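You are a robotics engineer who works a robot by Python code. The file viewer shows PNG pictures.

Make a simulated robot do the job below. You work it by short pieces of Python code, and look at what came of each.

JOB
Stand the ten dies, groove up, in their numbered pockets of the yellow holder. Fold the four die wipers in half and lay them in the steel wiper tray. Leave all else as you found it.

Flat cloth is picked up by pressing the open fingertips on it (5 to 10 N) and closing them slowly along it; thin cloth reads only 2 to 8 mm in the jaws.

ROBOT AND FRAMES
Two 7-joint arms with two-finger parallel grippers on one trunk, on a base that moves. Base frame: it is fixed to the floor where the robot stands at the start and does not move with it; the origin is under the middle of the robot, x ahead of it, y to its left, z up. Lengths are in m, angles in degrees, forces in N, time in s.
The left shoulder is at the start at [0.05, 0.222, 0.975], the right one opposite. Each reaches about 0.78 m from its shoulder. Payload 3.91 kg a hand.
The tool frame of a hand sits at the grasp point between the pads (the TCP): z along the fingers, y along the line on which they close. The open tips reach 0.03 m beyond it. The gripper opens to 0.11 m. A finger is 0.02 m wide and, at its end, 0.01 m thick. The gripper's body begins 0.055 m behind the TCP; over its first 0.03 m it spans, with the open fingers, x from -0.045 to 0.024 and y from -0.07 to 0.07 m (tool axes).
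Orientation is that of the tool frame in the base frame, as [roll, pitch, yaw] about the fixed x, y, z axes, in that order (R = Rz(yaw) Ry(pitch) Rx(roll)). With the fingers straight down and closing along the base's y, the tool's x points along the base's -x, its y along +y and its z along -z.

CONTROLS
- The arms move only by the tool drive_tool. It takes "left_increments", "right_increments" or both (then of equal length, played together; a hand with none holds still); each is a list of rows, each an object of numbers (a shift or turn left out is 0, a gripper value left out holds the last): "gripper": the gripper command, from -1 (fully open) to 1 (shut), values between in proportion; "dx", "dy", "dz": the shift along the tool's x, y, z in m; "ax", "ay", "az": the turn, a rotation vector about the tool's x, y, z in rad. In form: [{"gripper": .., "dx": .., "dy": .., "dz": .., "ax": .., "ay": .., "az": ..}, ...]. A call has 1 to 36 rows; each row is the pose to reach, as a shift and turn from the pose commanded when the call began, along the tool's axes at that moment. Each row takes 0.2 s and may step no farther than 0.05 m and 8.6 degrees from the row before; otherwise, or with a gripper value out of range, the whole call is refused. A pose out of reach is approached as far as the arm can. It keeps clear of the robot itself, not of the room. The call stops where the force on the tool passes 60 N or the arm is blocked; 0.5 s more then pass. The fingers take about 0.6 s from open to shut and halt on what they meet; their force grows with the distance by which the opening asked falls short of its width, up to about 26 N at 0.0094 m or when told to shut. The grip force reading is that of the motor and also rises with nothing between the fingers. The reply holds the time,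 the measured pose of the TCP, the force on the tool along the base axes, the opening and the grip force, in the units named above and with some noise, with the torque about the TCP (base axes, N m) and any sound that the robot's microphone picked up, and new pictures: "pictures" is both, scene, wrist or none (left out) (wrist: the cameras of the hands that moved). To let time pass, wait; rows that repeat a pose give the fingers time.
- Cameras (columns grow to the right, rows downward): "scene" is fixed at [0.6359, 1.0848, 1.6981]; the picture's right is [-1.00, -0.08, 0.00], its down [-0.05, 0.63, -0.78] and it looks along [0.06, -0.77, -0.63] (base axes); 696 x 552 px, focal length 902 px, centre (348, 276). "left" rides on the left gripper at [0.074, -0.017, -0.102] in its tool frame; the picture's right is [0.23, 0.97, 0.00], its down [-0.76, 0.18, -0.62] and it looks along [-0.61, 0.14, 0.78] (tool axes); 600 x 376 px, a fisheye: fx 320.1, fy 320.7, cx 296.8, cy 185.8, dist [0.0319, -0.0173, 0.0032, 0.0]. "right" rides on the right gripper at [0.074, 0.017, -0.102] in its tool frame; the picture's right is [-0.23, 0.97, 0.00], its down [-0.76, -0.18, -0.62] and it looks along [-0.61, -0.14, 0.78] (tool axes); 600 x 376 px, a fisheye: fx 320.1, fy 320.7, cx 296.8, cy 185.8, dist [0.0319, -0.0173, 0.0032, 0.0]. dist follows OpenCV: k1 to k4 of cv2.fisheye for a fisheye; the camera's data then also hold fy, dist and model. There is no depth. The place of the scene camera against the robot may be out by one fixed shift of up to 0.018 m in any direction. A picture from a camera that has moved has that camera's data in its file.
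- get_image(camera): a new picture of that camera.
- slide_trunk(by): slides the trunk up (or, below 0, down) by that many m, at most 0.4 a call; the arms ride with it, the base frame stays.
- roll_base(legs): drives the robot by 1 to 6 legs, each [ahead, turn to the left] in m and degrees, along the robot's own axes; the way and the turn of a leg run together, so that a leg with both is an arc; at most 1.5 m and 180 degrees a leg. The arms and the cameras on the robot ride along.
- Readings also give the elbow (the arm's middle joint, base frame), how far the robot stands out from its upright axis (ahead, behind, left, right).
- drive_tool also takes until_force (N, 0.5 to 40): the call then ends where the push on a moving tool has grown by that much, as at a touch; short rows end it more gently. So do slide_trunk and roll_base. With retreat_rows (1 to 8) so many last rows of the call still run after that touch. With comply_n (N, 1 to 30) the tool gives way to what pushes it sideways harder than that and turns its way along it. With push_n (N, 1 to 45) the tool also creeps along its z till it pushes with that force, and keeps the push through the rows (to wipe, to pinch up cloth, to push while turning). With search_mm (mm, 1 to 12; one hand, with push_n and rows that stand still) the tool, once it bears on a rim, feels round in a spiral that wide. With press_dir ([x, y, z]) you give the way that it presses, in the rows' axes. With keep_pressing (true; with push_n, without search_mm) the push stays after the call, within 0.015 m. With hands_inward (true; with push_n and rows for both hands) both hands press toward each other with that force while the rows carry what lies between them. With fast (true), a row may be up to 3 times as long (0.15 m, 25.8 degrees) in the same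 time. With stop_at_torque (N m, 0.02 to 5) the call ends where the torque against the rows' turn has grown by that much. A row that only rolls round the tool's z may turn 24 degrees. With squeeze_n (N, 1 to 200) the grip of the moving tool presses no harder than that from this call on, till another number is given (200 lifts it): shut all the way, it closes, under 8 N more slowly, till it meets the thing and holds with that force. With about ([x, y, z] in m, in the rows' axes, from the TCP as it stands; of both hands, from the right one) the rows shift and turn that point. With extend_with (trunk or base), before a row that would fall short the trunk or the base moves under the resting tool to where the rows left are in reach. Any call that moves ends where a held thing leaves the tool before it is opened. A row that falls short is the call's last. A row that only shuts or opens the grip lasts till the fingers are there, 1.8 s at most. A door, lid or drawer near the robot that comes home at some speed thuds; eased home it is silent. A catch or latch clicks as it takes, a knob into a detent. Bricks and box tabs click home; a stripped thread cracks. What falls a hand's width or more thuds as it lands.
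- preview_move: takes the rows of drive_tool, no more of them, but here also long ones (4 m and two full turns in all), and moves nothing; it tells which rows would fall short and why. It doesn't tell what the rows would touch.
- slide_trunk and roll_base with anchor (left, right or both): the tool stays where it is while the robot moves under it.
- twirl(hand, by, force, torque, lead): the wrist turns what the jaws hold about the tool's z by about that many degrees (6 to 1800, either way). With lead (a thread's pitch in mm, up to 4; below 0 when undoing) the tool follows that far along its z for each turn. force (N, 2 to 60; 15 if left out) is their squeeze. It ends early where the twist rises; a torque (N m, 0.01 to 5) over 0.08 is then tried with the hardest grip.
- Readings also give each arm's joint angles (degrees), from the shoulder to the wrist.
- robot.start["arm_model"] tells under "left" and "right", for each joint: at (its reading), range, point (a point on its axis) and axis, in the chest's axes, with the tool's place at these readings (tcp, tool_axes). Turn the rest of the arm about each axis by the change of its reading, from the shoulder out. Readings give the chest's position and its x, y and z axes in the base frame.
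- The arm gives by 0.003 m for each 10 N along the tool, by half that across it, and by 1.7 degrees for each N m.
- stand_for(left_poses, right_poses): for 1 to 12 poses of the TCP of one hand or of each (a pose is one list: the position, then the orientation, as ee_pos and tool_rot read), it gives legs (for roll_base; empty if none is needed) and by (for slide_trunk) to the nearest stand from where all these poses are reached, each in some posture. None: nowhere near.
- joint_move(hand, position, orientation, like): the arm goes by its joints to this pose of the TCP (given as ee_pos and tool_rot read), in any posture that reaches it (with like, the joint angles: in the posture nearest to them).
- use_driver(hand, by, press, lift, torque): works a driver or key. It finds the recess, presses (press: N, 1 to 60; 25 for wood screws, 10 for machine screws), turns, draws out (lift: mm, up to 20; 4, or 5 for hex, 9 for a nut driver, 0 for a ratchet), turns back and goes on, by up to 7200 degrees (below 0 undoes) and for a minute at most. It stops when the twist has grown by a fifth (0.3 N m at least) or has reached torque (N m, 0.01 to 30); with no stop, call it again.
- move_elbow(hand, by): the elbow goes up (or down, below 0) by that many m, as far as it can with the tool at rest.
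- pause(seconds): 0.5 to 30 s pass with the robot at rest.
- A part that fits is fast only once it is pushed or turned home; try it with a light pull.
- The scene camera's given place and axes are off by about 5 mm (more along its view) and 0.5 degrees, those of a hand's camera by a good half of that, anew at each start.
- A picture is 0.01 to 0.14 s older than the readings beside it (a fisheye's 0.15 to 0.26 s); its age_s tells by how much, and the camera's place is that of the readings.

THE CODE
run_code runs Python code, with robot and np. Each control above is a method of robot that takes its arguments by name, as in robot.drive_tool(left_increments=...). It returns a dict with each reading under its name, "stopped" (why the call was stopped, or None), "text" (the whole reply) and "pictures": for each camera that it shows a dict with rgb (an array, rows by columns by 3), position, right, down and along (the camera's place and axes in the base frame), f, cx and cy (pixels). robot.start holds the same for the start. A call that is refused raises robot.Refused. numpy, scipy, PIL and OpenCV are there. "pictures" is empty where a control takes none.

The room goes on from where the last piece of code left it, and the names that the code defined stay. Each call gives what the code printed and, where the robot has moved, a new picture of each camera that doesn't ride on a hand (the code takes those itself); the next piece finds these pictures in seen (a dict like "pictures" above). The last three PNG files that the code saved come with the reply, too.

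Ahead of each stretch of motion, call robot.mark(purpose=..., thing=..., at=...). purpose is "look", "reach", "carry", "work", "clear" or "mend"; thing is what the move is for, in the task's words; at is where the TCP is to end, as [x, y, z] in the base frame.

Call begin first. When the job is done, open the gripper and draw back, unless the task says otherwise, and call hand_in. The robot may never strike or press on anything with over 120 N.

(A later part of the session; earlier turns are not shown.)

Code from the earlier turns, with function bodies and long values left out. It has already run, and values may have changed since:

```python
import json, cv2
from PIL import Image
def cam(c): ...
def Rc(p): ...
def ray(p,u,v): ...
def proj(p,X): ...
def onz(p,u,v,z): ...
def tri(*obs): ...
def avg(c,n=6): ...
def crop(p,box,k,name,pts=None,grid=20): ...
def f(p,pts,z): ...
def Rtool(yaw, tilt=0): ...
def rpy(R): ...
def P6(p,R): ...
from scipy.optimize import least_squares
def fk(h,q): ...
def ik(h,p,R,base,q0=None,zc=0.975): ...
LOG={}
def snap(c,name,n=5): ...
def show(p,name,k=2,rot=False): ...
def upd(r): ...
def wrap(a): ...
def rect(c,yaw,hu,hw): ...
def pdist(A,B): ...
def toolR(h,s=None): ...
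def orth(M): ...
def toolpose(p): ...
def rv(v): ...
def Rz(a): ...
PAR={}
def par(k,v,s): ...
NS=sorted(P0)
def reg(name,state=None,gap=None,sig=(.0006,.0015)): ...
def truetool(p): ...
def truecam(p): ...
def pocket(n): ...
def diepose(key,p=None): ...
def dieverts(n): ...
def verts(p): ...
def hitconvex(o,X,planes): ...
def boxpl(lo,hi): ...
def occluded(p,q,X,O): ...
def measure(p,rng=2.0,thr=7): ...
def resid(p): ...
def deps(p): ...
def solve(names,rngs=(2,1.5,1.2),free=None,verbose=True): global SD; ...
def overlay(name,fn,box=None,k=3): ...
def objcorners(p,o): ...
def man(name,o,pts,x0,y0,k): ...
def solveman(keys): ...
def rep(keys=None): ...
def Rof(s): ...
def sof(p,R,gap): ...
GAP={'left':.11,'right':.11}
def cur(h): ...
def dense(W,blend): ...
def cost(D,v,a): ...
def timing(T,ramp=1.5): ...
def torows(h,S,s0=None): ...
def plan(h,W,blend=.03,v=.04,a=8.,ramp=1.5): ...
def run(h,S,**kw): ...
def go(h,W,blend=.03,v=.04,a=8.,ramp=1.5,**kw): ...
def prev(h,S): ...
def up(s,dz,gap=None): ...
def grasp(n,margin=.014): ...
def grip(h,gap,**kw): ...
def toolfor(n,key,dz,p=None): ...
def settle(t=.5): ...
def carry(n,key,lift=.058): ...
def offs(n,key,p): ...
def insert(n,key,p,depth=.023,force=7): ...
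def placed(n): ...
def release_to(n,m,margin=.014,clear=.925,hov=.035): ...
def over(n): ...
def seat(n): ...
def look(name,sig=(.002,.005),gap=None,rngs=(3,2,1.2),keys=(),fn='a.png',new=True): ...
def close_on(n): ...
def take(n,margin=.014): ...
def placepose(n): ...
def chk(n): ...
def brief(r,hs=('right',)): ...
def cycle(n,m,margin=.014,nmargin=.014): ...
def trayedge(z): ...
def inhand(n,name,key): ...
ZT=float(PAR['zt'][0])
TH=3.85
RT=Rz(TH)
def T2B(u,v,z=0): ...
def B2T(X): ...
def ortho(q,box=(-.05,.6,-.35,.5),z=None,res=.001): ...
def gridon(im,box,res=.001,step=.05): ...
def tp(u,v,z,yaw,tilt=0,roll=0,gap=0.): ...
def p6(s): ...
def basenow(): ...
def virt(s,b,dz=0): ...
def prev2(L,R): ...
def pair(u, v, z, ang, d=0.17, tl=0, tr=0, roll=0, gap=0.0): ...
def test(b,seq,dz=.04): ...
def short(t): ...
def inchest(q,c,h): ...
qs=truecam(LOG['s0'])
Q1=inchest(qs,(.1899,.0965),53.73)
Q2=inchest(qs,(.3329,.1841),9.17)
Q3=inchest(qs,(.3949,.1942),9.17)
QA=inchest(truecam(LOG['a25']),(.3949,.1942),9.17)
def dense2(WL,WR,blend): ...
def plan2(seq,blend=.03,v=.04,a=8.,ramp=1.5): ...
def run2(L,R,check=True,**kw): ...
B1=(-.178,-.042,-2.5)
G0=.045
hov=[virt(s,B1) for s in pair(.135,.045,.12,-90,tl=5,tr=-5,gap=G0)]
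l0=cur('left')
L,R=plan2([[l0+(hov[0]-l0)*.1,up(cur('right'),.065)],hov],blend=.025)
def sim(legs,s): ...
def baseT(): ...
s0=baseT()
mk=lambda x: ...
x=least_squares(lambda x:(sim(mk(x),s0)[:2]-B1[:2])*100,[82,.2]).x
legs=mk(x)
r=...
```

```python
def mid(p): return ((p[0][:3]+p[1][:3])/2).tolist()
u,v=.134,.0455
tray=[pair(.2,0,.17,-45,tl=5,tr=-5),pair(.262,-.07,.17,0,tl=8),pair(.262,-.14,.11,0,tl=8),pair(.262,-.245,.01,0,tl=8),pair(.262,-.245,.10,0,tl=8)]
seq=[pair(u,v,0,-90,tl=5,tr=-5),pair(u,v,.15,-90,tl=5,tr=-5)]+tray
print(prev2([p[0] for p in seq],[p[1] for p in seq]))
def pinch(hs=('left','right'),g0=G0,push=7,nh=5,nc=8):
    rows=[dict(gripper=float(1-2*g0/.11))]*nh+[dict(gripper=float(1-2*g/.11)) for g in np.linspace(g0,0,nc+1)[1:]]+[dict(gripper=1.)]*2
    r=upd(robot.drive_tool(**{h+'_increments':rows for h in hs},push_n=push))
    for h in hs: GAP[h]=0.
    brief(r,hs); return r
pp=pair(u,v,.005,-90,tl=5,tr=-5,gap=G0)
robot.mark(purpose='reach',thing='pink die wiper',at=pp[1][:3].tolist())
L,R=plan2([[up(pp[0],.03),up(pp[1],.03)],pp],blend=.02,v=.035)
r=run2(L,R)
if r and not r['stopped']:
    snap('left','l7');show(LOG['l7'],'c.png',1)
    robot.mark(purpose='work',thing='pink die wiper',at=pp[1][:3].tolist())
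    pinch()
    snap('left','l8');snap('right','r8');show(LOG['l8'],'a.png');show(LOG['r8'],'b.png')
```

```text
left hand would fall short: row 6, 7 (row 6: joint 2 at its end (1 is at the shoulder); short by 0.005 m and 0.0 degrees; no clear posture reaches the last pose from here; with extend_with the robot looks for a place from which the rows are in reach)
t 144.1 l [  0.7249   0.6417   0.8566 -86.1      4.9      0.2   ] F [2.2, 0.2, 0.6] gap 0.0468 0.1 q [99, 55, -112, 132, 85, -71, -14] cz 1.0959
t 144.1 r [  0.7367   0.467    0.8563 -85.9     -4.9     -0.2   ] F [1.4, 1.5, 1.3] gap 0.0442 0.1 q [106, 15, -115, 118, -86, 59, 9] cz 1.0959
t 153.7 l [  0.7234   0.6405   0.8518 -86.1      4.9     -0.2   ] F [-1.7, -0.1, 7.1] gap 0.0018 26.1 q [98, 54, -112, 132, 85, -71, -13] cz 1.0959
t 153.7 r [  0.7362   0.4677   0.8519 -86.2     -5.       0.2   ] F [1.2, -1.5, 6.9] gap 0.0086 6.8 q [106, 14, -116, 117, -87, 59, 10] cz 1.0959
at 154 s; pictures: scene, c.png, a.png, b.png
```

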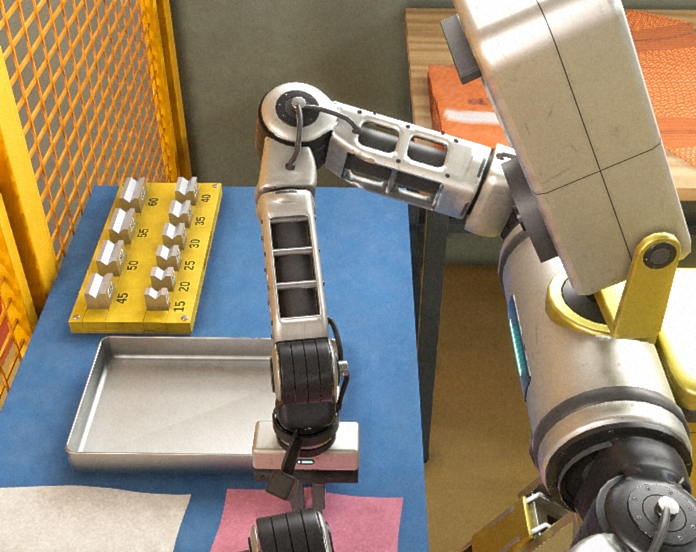

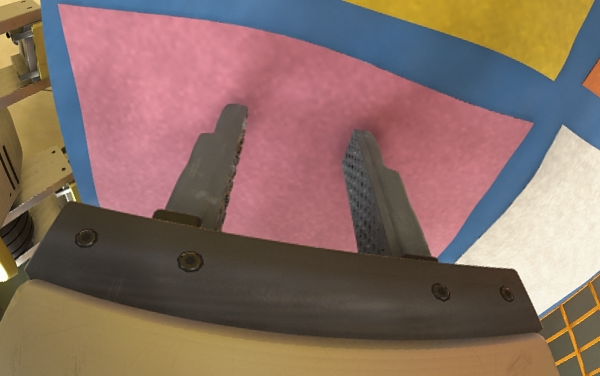

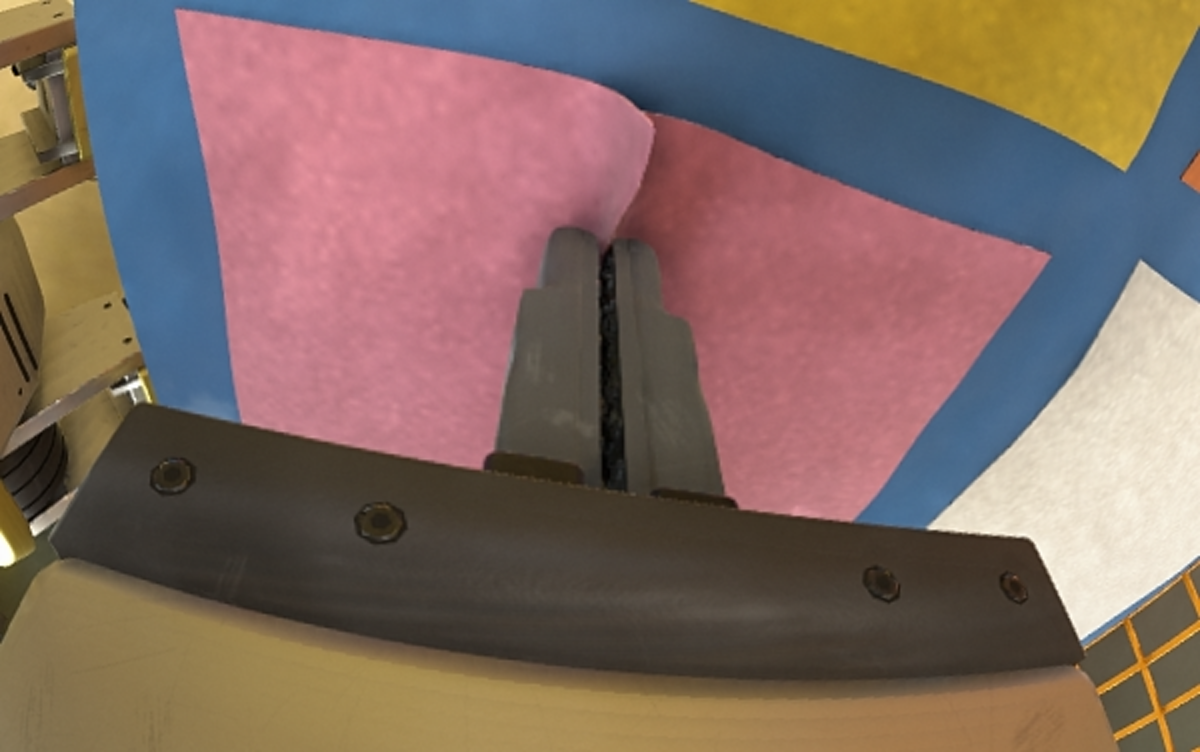

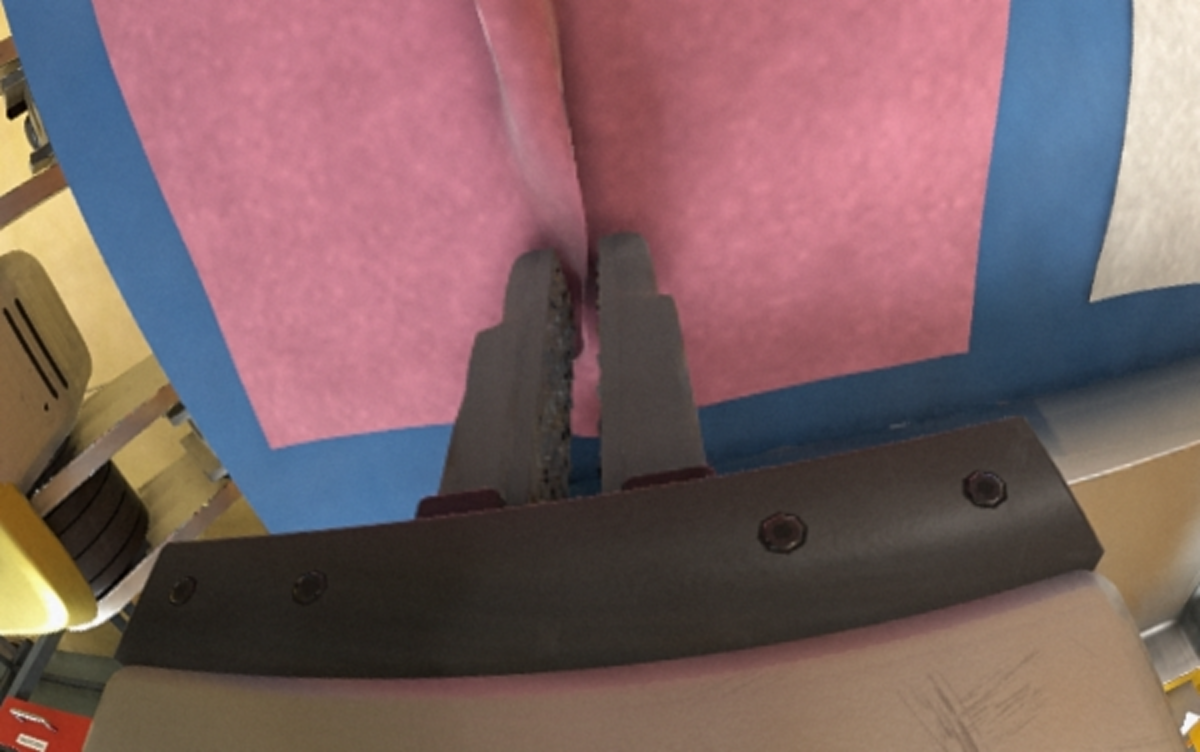

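```python
r=grip('right',0.)
print(r['text'])
snap('right','r9');crop(LOG['r9'],(200,0,400,260),4,'a.png');crop(LOG['l8'],(200,0,400,260),4,'b.png')
```

```text
t 154.0 r [  0.7362   0.4677   0.8519 -86.2     -5.       0.2   ] F [1.3, -1.5, 7.0] gap 0.0086 6.8 q [106, 14, -116, 117, -87, 59, 10] cz 1.0959
time: 154.0
left_ee_pos: [0.7234, 0.6405, 0.8518]
left_tool_rot: [-179.8, 4.9, 93.9]
left_ft_force: [-1.7, 0.0, 7.1]
left_mean force: [-1.71, -0.02, 7.12]
left_moment: [0.25, 0.29, -0.04]
left_finger_gap: 0.0018
left_finger_force: 26.0
left_joint angles: [98.3, 54.5, -112.1, 132.0, 84.7, -70.7, -13.4]
left_elbow: [0.624, 0.917, 1.1161]
right_ee_pos: [0.7362, 0.4677, 0.8519]
right_tool_rot: [179.8, -5.0, 93.8]
right_ft_force: [1.3, -1.5, 7.0]
right_mean force: [1.22, -1.51, 6.99]
right_moment: [-0.18, 0.04, 0.13]
right_finger_gap: 0.0086
right_finger_force: 6.8
right_joint angles: [105.6, 14.4, -115.9, 117.4, -87.0, 59.1, 9.6]
right_elbow: [0.776, 0.194, 1.166]
right joints allow a turn about the tool's z of: [160.0, -180.0]
trunk travel left (down, up): [-0.338, 0.144]
robot x, y, heading: [0.4222, 0.4452, 4.3]
stands out: [0.39, 0.29, 0.52, 0.34]
chest position: [0.4207, 0.4468, 1.0959]
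chest axes: [[0.9972, 0.0752, 0.001], [-0.0752, 0.9972, 0.0002], [-0.0009, -0.0003, 1.0]]
at 154 s; pictures: scene, a.png, b.png
```

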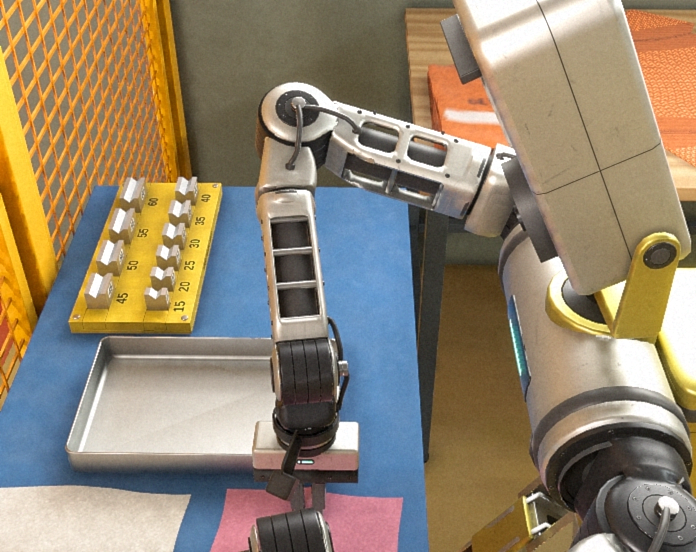

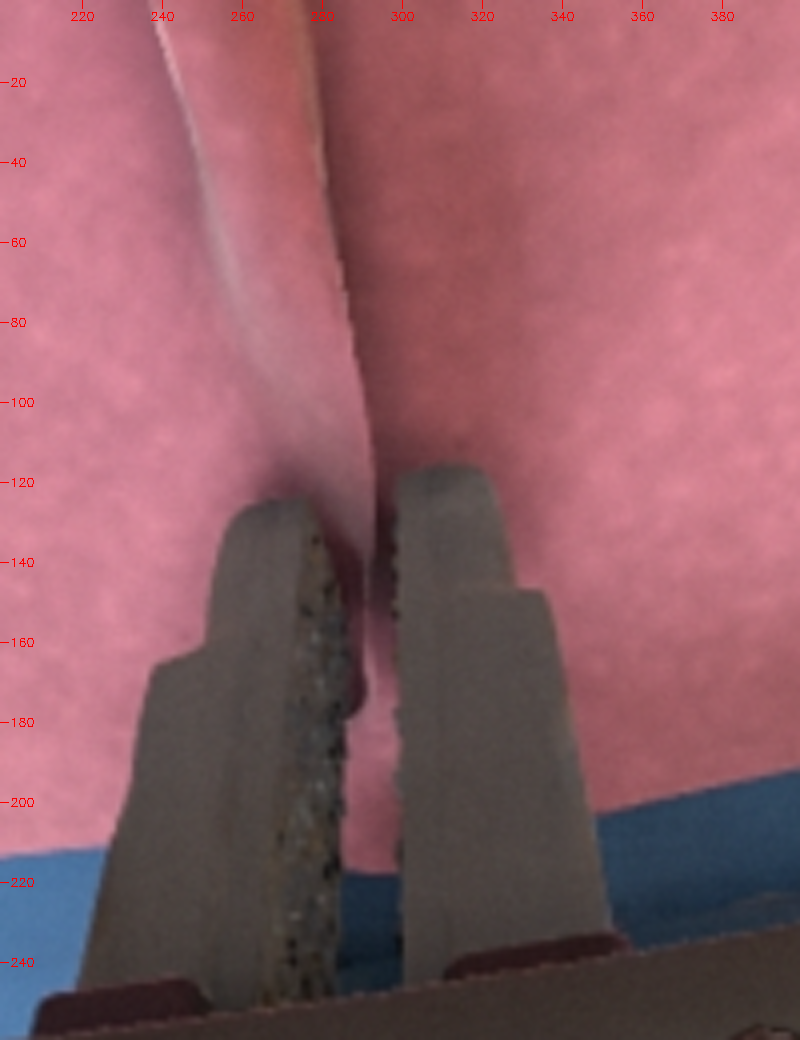

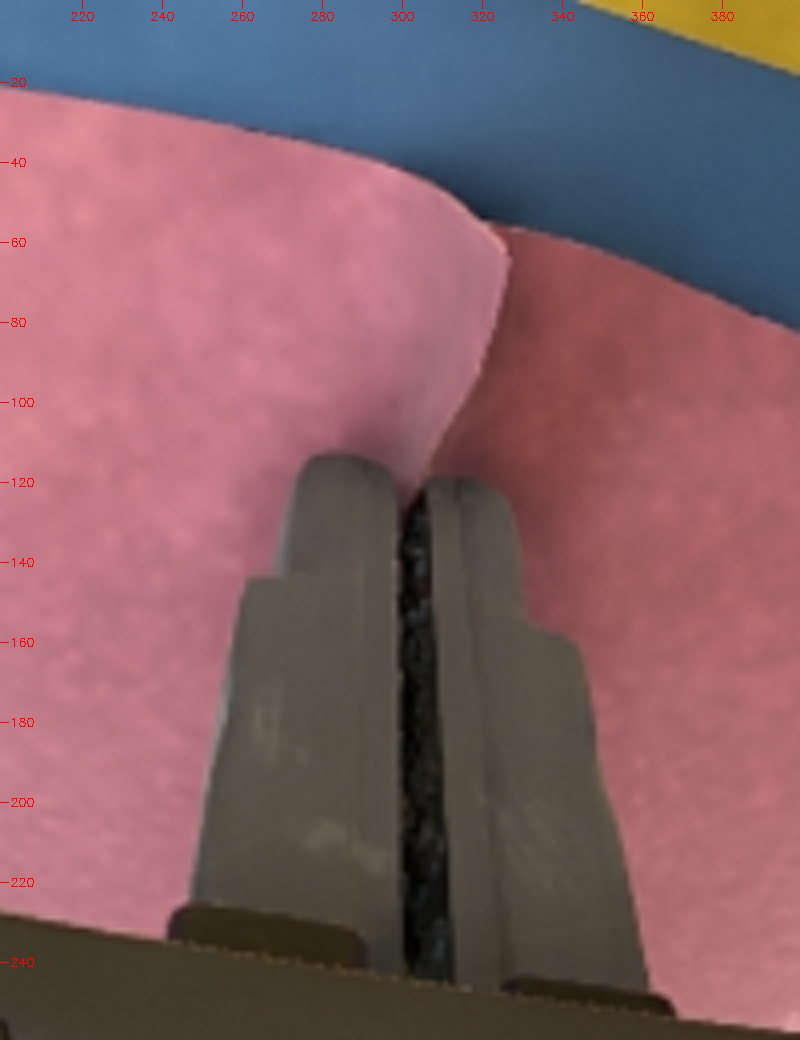

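```python
robot.mark(purpose='mend',thing='pink die wiper',at=cur('right')[:3].tolist())
r=upd(robot.drive_tool(right_increments=[dict(gripper=1-2*.013/.11),dict(gripper=1.)]));brief(r,('left','right'))
snap('right','r9');show(LOG['r9'],'a.png')
```

```text
t 155.9 l [  0.7237   0.6405   0.8518 -86.1      4.9     -0.2   ] F [-1.4, -0.3, 7.2] gap 0.0018 26.0 q [98, 54, -112, 132, 85, -71, -13] cz 1.0959
t 155.9 r [  0.7366   0.4682   0.8532 -86.1     -5.1      0.2   ] F [0.8, 0.9, 2.7] gap 0.002 26.0 q [106, 14, -116, 118, -87, 59, 10] cz 1.0959
at 156 s; pictures: scene, a.png
```

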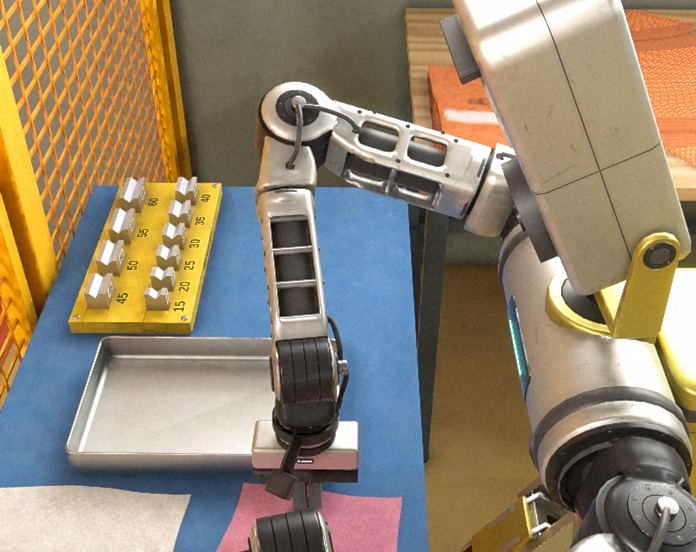

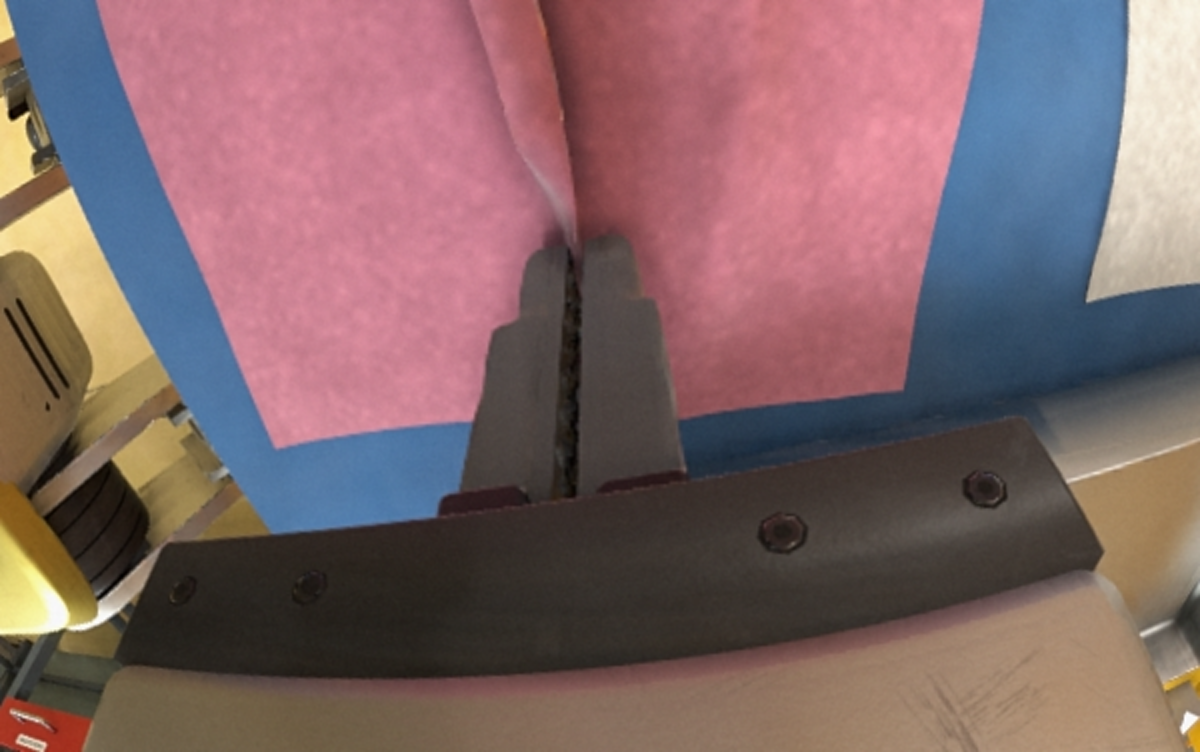

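```python
snap('left','l9');snap('scene','s9')
for n in('l8','l9','r8','r9'): reg(n,gap=.002)
reg('s9')
box=(-.02,.30,-.12,.22)
ims=[gridon(ortho(truecam(LOG[n]),box,res=.0005)[0],box,res=.0005) for n in('l9','r9','r8','s9')]
Image.fromarray(np.vstack([np.hstack(ims[:2]),np.hstack(ims[2:])])).save('a.png')
print(B2T(cur('left')[:3]+.029*Rof(cur('left'))[:,2]),B2T(cur('right')[:3]+.029*Rof(cur('right'))[:,2]))
```

```text
[0.1328 0.1294 0.8229] [ 0.1343 -0.0383  0.8243]
at 156 s; pictures: a.png
```

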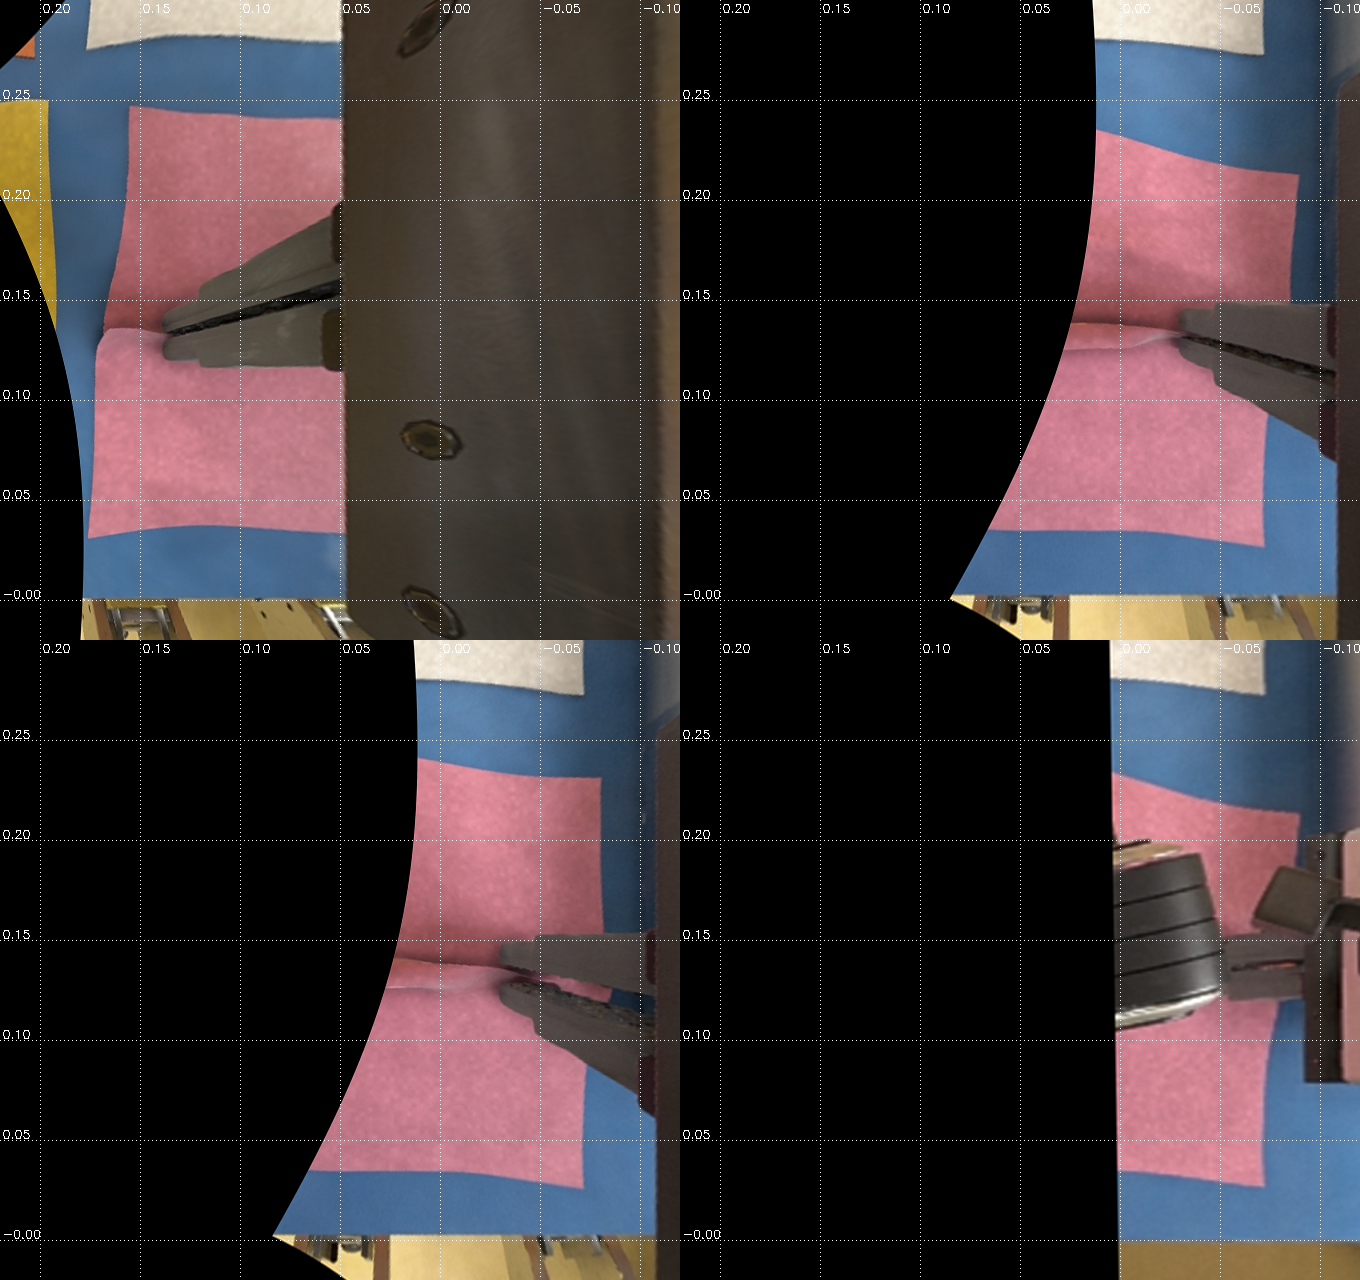

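```python
reg('l7',gap=.045)
ims=[gridon(ortho(truecam(LOG[n]),box,res=.0005)[0],box,res=.0005)[:,:400] for n in('l7','l8','l9')]
Image.fromarray(np.hstack(ims)).save('a.png')
show(LOG['l9'],'b.png');crop(LOG['s9'],(200,440,430,552),5,'c.png')
```

```text
at 156 s; pictures: a.png, b.png, c.png
```

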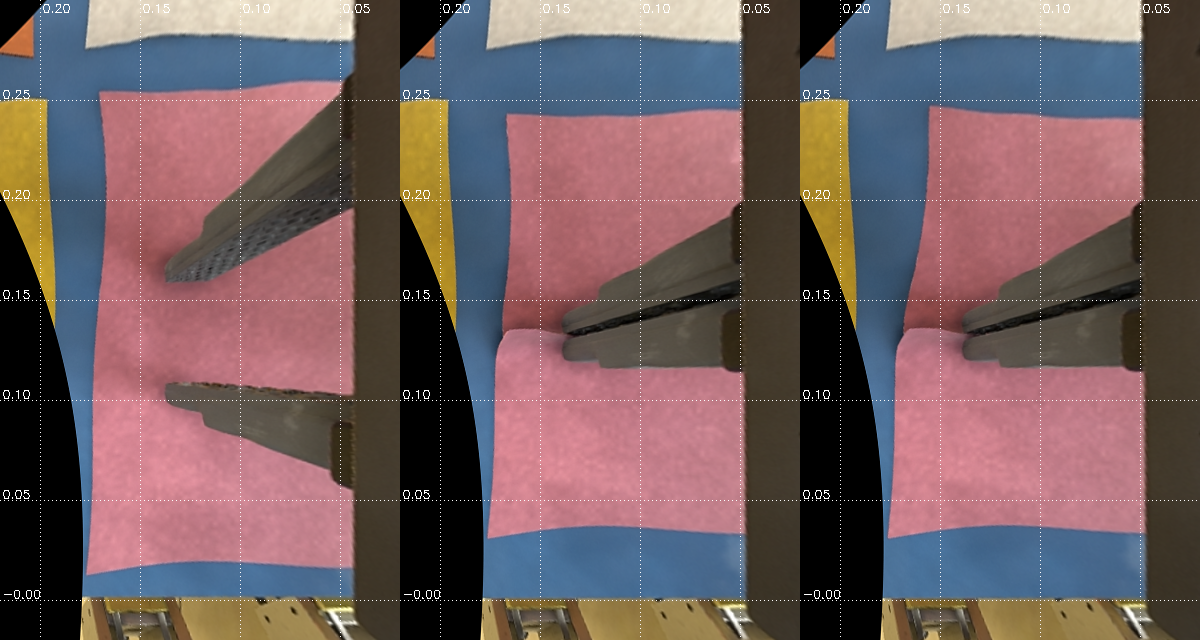

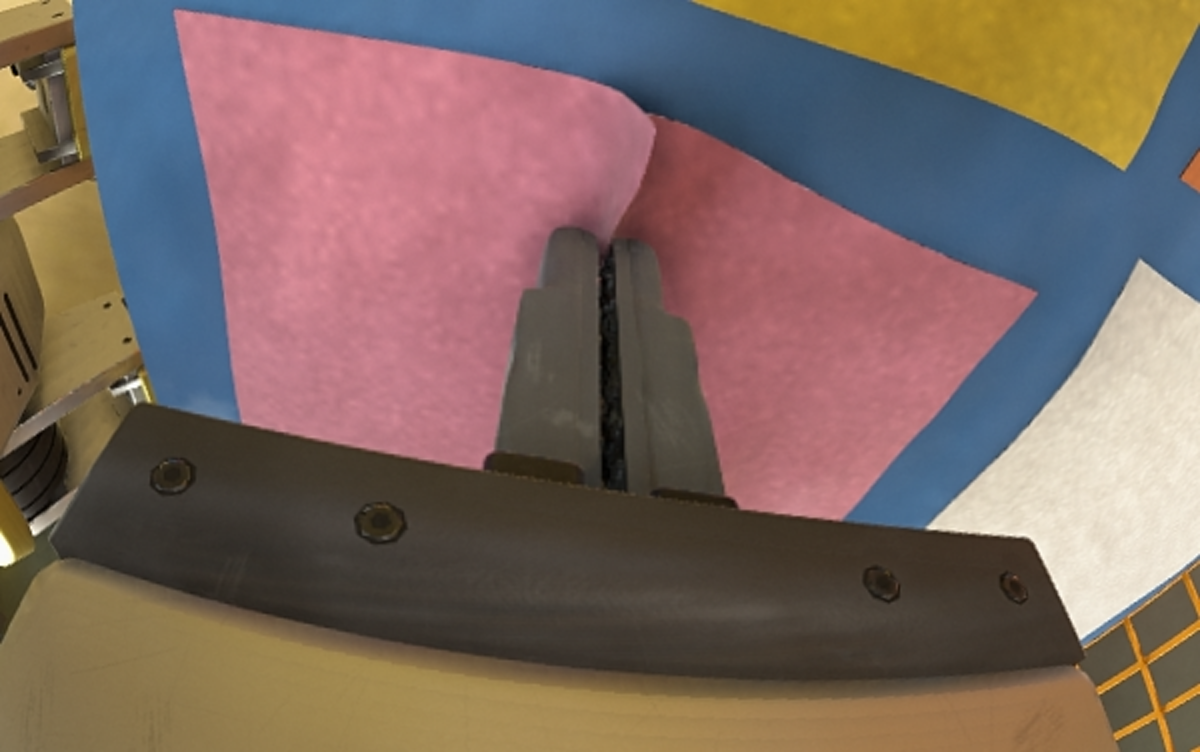

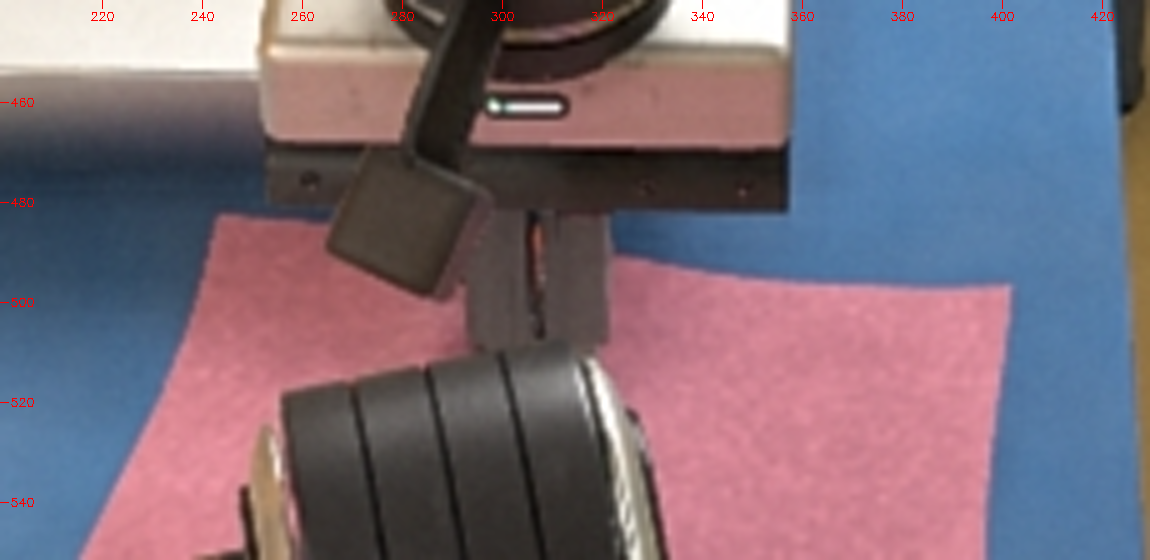

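```python
def shiftrows(h,ds,gaps):
    s0=cur(h);S=[]
    for d,g in zip(ds,gaps):
        s=s0.copy(); s[:3]+=RT@np.array(d); s[6]=g; S.append(s)
    return np.array(S)
S=shiftrows('right',[(0,0,0),(0,0,0),(.002,0,0),(.004,0,0),(.0065,0,0)],[0,0,.02,.035,.05])
robot.mark(purpose='mend',thing='pink die wiper',at=S[-1][:3].tolist())
run('right',S,push_n=6)
snap('right','r10');snap('left','l10');snap('scene','s10')
reg('r10',gap=.05);reg('l10',gap=.002);reg('s10')
show(LOG['r10'],'b.png')
ims=[gridon(ortho(truecam(LOG[n]),box,res=.0005)[0],box,res=.0005) for n in('l10','r10')]
Image.fromarray(np.hstack(ims)).save('a.png')
def tips(h): return B2T(cur(h)[:3]+.029*Rof(cur(h))[:,2])-[0,0,ZT]
print(tips('left'),tips('right'))
```

```text
t 157.3 r [  0.7416   0.4684   0.8519 -86.1     -5.2      0.1   ] F [-0.9, 0.1, 2.6] gap 0.0504 1.0 q [105, 15, -116, 116, -86, 59, 8] cz 1.0959
[0.1327 0.1294 0.0005] [ 0.1392 -0.0384  0.0006]
at 157 s; pictures: scene, b.png, a.png
```

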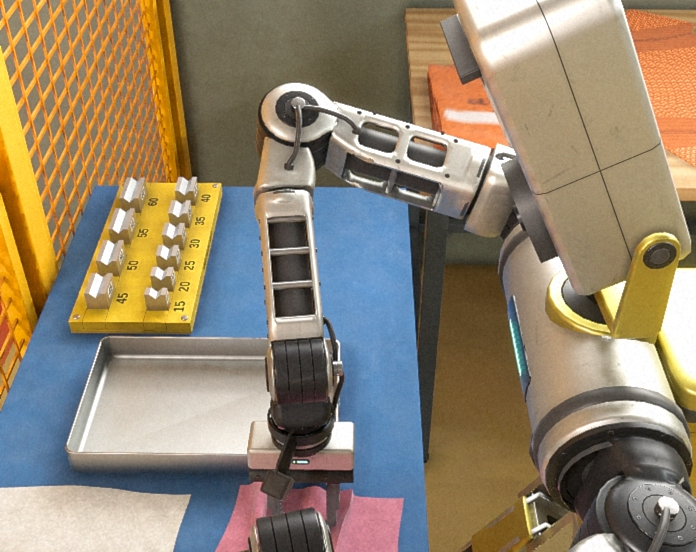

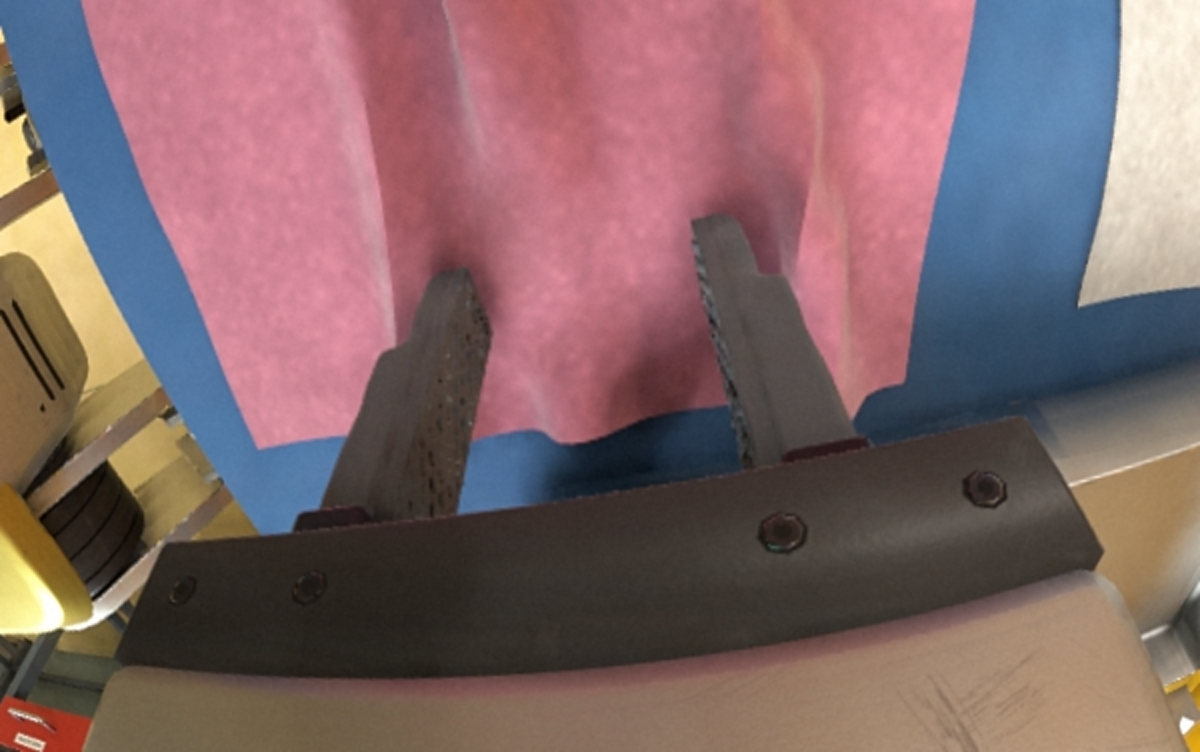

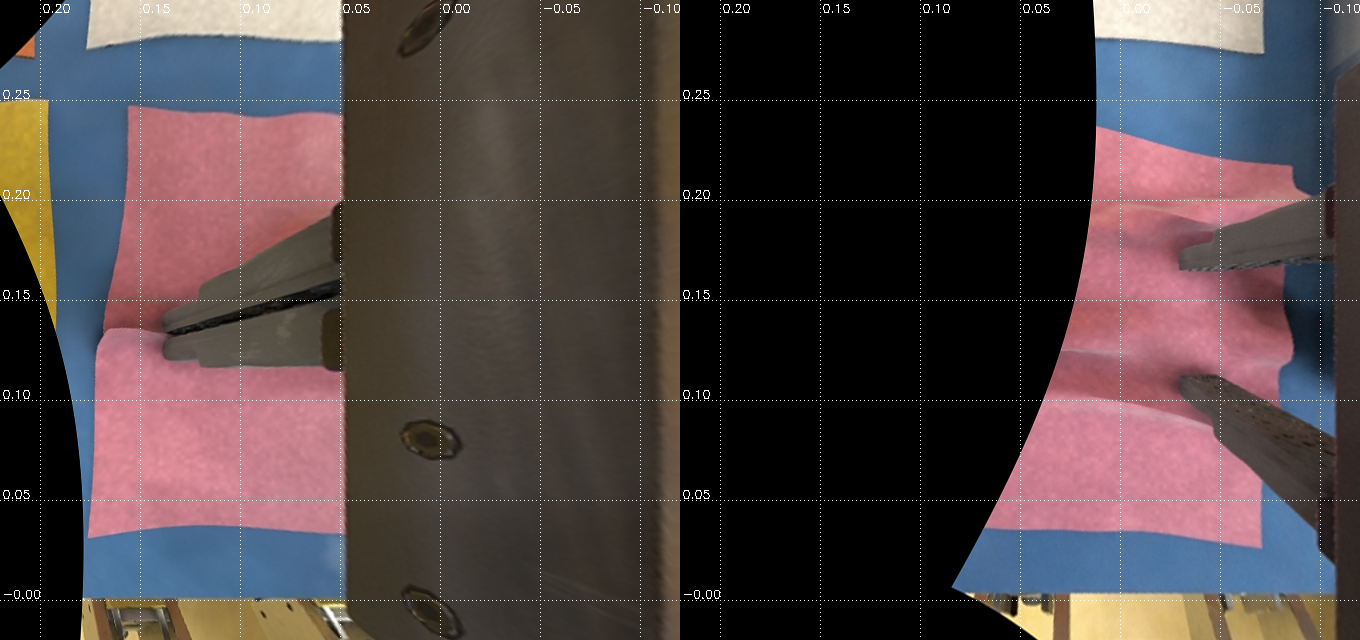

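```python
S=shiftrows('right',[(0,0,.008),(-.007,0,.009),(-.007,0,.003)],[.05,.037,.037])
robot.mark(purpose='mend',thing='pink die wiper',at=S[-1][:3].tolist())
run('right',S)
def pinch(hs=('left','right'),g0=G0,push=7,nh=4,steps=(.034,.024,.014)):
    rows=[dict(gripper=float(1-2*g0/.11))]*nh+[dict(gripper=float(1-2*g/.11)) for g in steps]+[dict(gripper=1.)]
    r=upd(robot.drive_tool(**{h+'_increments':rows for h in hs},push_n=push))
    for h in hs: GAP[h]=0.
    brief(r,hs); return r
pinch(('right',),g0=.037,steps=(.026,.015))
snap('right','r11');snap('left','l11')
reg('r11',gap=.002);reg('l11',gap=.002)
show(LOG['r11'],'b.png')
ims=[gridon(ortho(truecam(LOG[n]),box,res=.0005)[0],box,res=.0005) for n in('l11','r11')]
Image.fromarray(np.hstack(ims)).save('a.png')
print(tips('left'),tips('right'))
```

```text
t 158.2 r [  0.7358   0.4683   0.854  -86.1     -5.1     -0.    ] F [0.3, -0.3, 0.6] gap 0.0372 0.1 q [106, 15, -115, 118, -87, 59, 9] cz 1.0959
t 165.2 r [  0.7359   0.4687   0.8519 -86.2     -5.1      0.3   ] F [0.8, 0.2, 7.1] gap 0.0064 7.4 q [105, 14, -116, 117, -87, 59, 10] cz 1.0959
[0.1329 0.1294 0.0005] [ 0.1336 -0.0378  0.0006]
at 165 s; pictures: scene, b.png, a.png
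```

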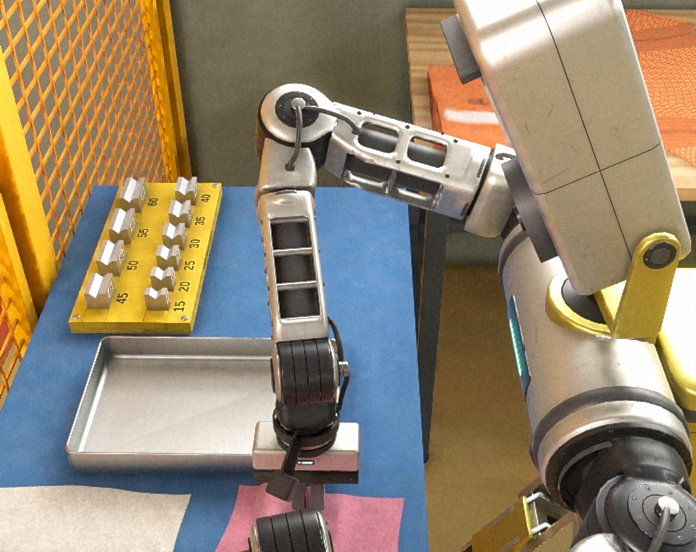

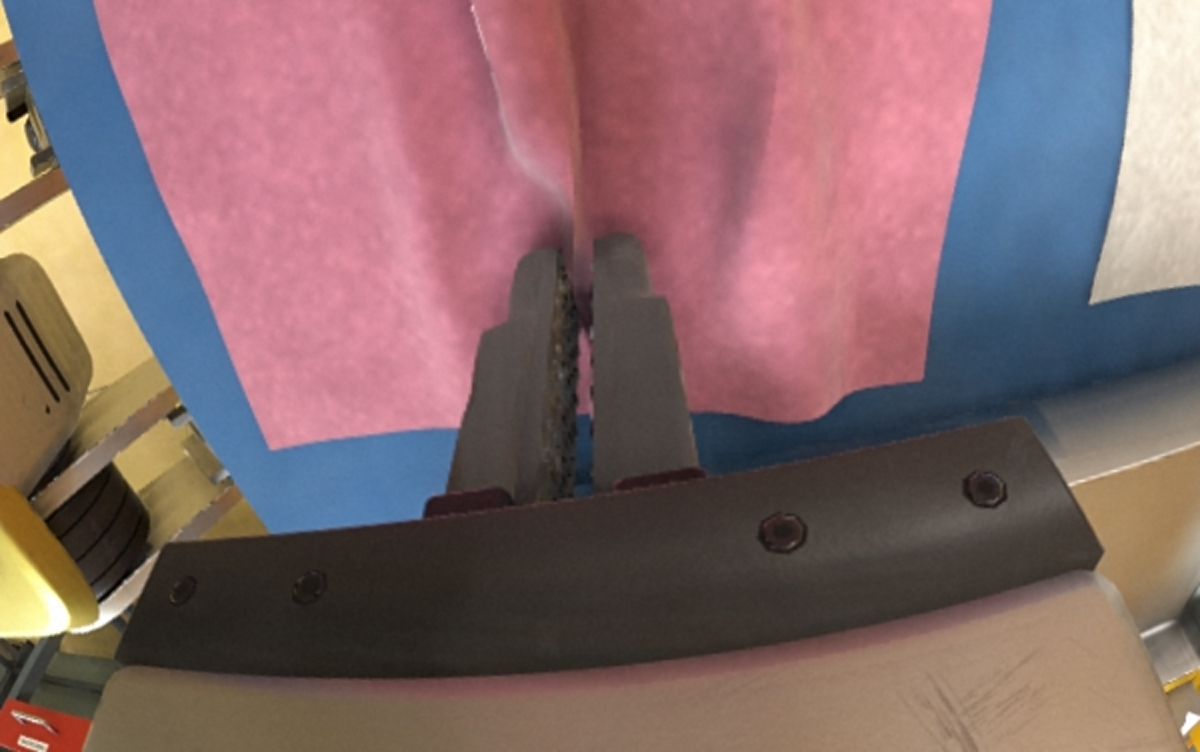

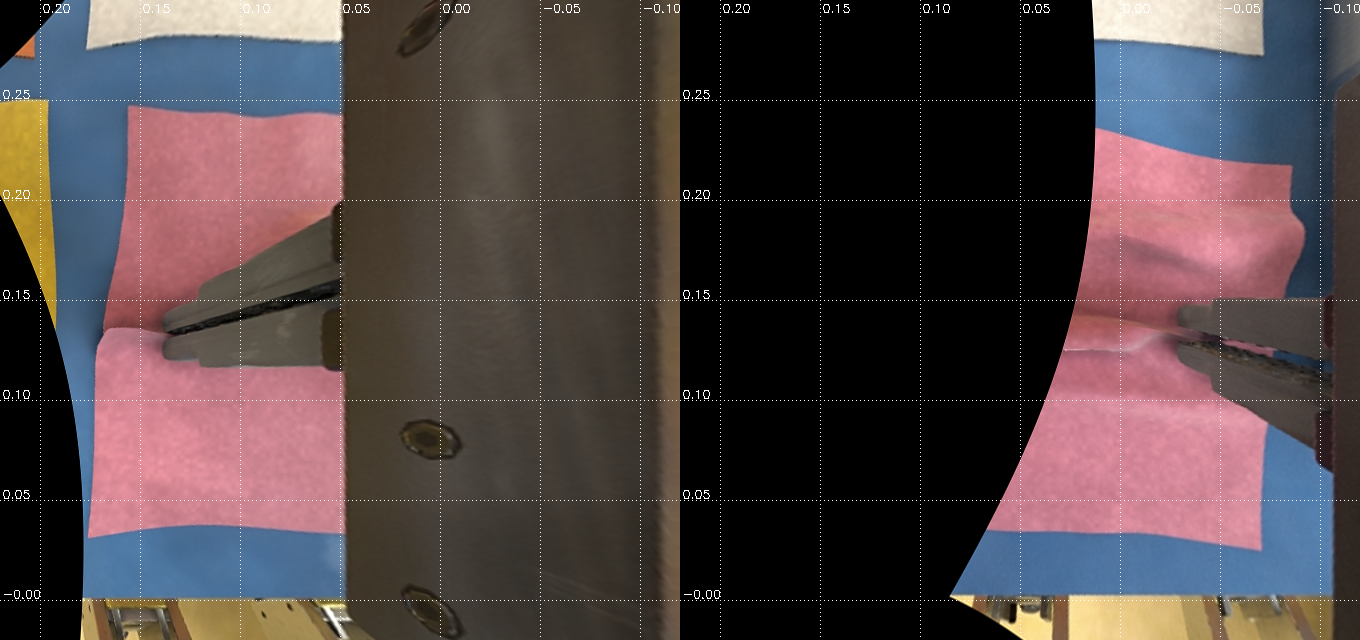

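```python
S=shiftrows('right',[(0,0,.002)],[0.])
run('right',S,squeeze_n=20)
snap('right','r12');reg('r12',gap=.002);show(LOG['r12'],'b.png')
```

```text
t 166.0 r [  0.736    0.4691   0.852  -86.2     -5.1     -0.    ] F [0.0, 0.8, 2.4] gap 0.0018 26.7 q [105, 14, -115, 117, -87, 59, 10] cz 1.0959
at 166 s; pictures: scene, b.png
```

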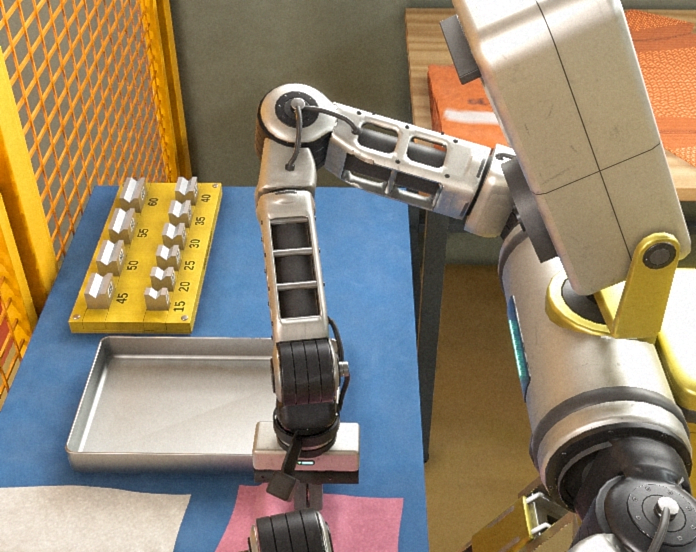

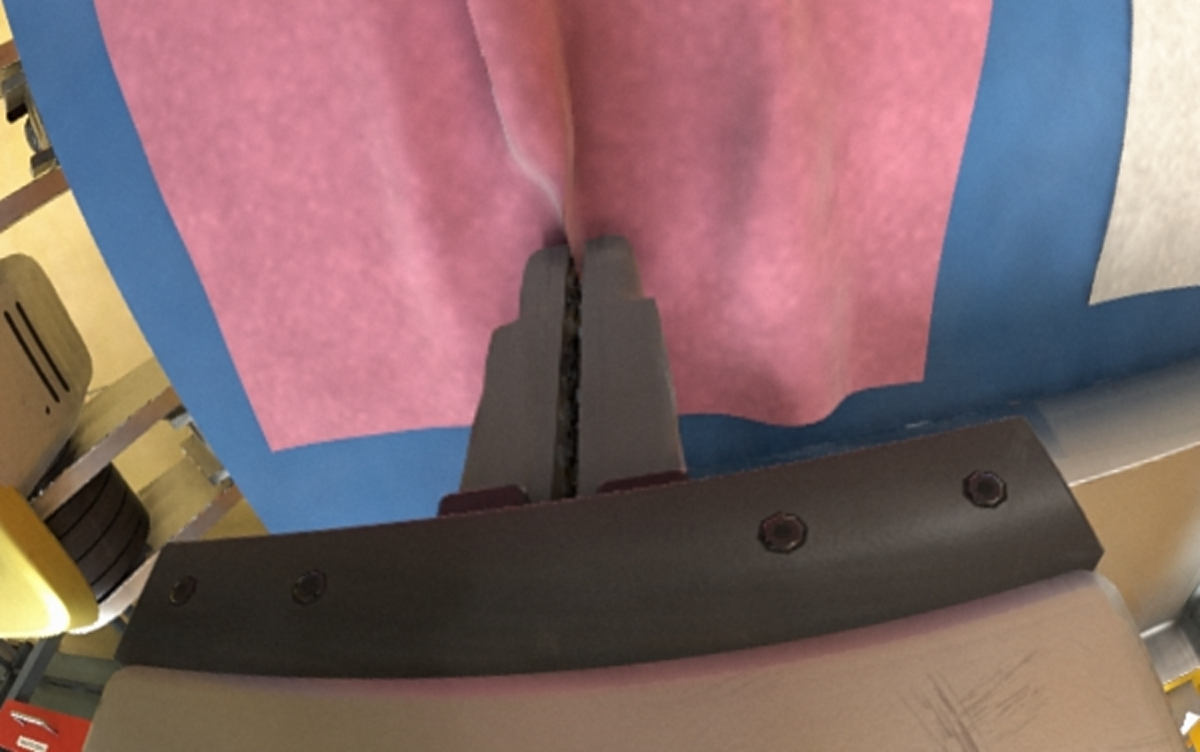

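```python
# pair state: u,v,z,ang,tl,tr,roll,d,gap
def PS(u,v,z,ang,tl=5,tr=-5,roll=0,d=.167,gap=0.): return np.array([u,v,z,ang,tl,tr,roll,d,gap],float)
def hands(s): return pair(s[0],s[1],s[2],s[3],d=s[7],tl=s[4],tr=s[5],roll=s[6],gap=s[8])
def curp():
    a,b=tips('left'),tips('right');l,r=cur('left'),cur('right');m=(a+b)/2;d=b-a
    return PS(m[0],m[1],m[2],np.degrees(np.arctan2(d[1],d[0])),l[4],r[4],(l[5]+r[5])/2,np.linalg.norm(d[:2]),GAP['left'])
def planp(W,blend=.03,v=.035,a=7.5,ramp=1.5,raw=False):
    s0=curp(); D=np.vstack([s0]+list(W)) if raw else dense([s0]+list(W),blend)
    H=[hands(s) for s in D]; L=np.array([h[0] for h in H]);R=np.array([h[1] for h in H])
    c=np.r_[0,np.cumsum(np.maximum(cost(L,v,a),cost(R,v,a)))]; fade=np.clip(1-c/min(c[-1],4),0,1)[:,None]
    for X,h in((L,'left'),(R,'right')):
        e=cur(h)-X[0]; e[3]=wrap(e[3]); X+=fade*e
    ts=timing(c[-1],ramp); f=lambda X:np.array([np.interp(ts,c,X[:,k]) for k in range(7)]).T
    return f(L),f(R)
def views(tag,gap=.002):
    for c in('left','right','scene'): snap(c,c[0]+tag); reg(c[0]+tag,gap=gap)
    Image.fromarray(np.hstack([cv2.resize(LOG[c+tag]['rgb'],None,fx=1.3,fy=1.3,interpolation=cv2.INTER_CUBIC) for c in'lr'])).save('a.png')
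    crop(LOG['s'+tag],(0,280,450,552),3,'b.png',grid=0)
print(curp())
s0=curp();W=[PS(s0[0],s0[1],.15,-90),PS(.262,-.10,.16,0,tl=10,tr=0)]
L,R=planp(W,blend=.04);print(len(L))
robot.mark(purpose='work',thing='pink die wiper',at=R[-1][:3].tolist())
run2(L,R);views('13')
```

```text
[  0.1332   0.046    0.0006 -89.7371   4.9     -5.1     -0.1      0.1668   0.    ]
18
t 170.0 l [ 0.7804  0.4124  1.0096  3.9    10.3    -0.3   ] F [0.7, 0.6, 1.2] gap 0.0018 26.0 q [124, 4, -103, 101, 112, -75, 91] cz 1.0954
t 170.0 r [ 0.9518  0.4236  1.0111  3.9     0.3    -0.1   ] F [-1.6, 0.2, 0.3] gap 0.0018 26.0 q [105, 14, -95, 66, -76, 95, -128] cz 1.0954
at 171 s; pictures: scene, a.png, b.png
```

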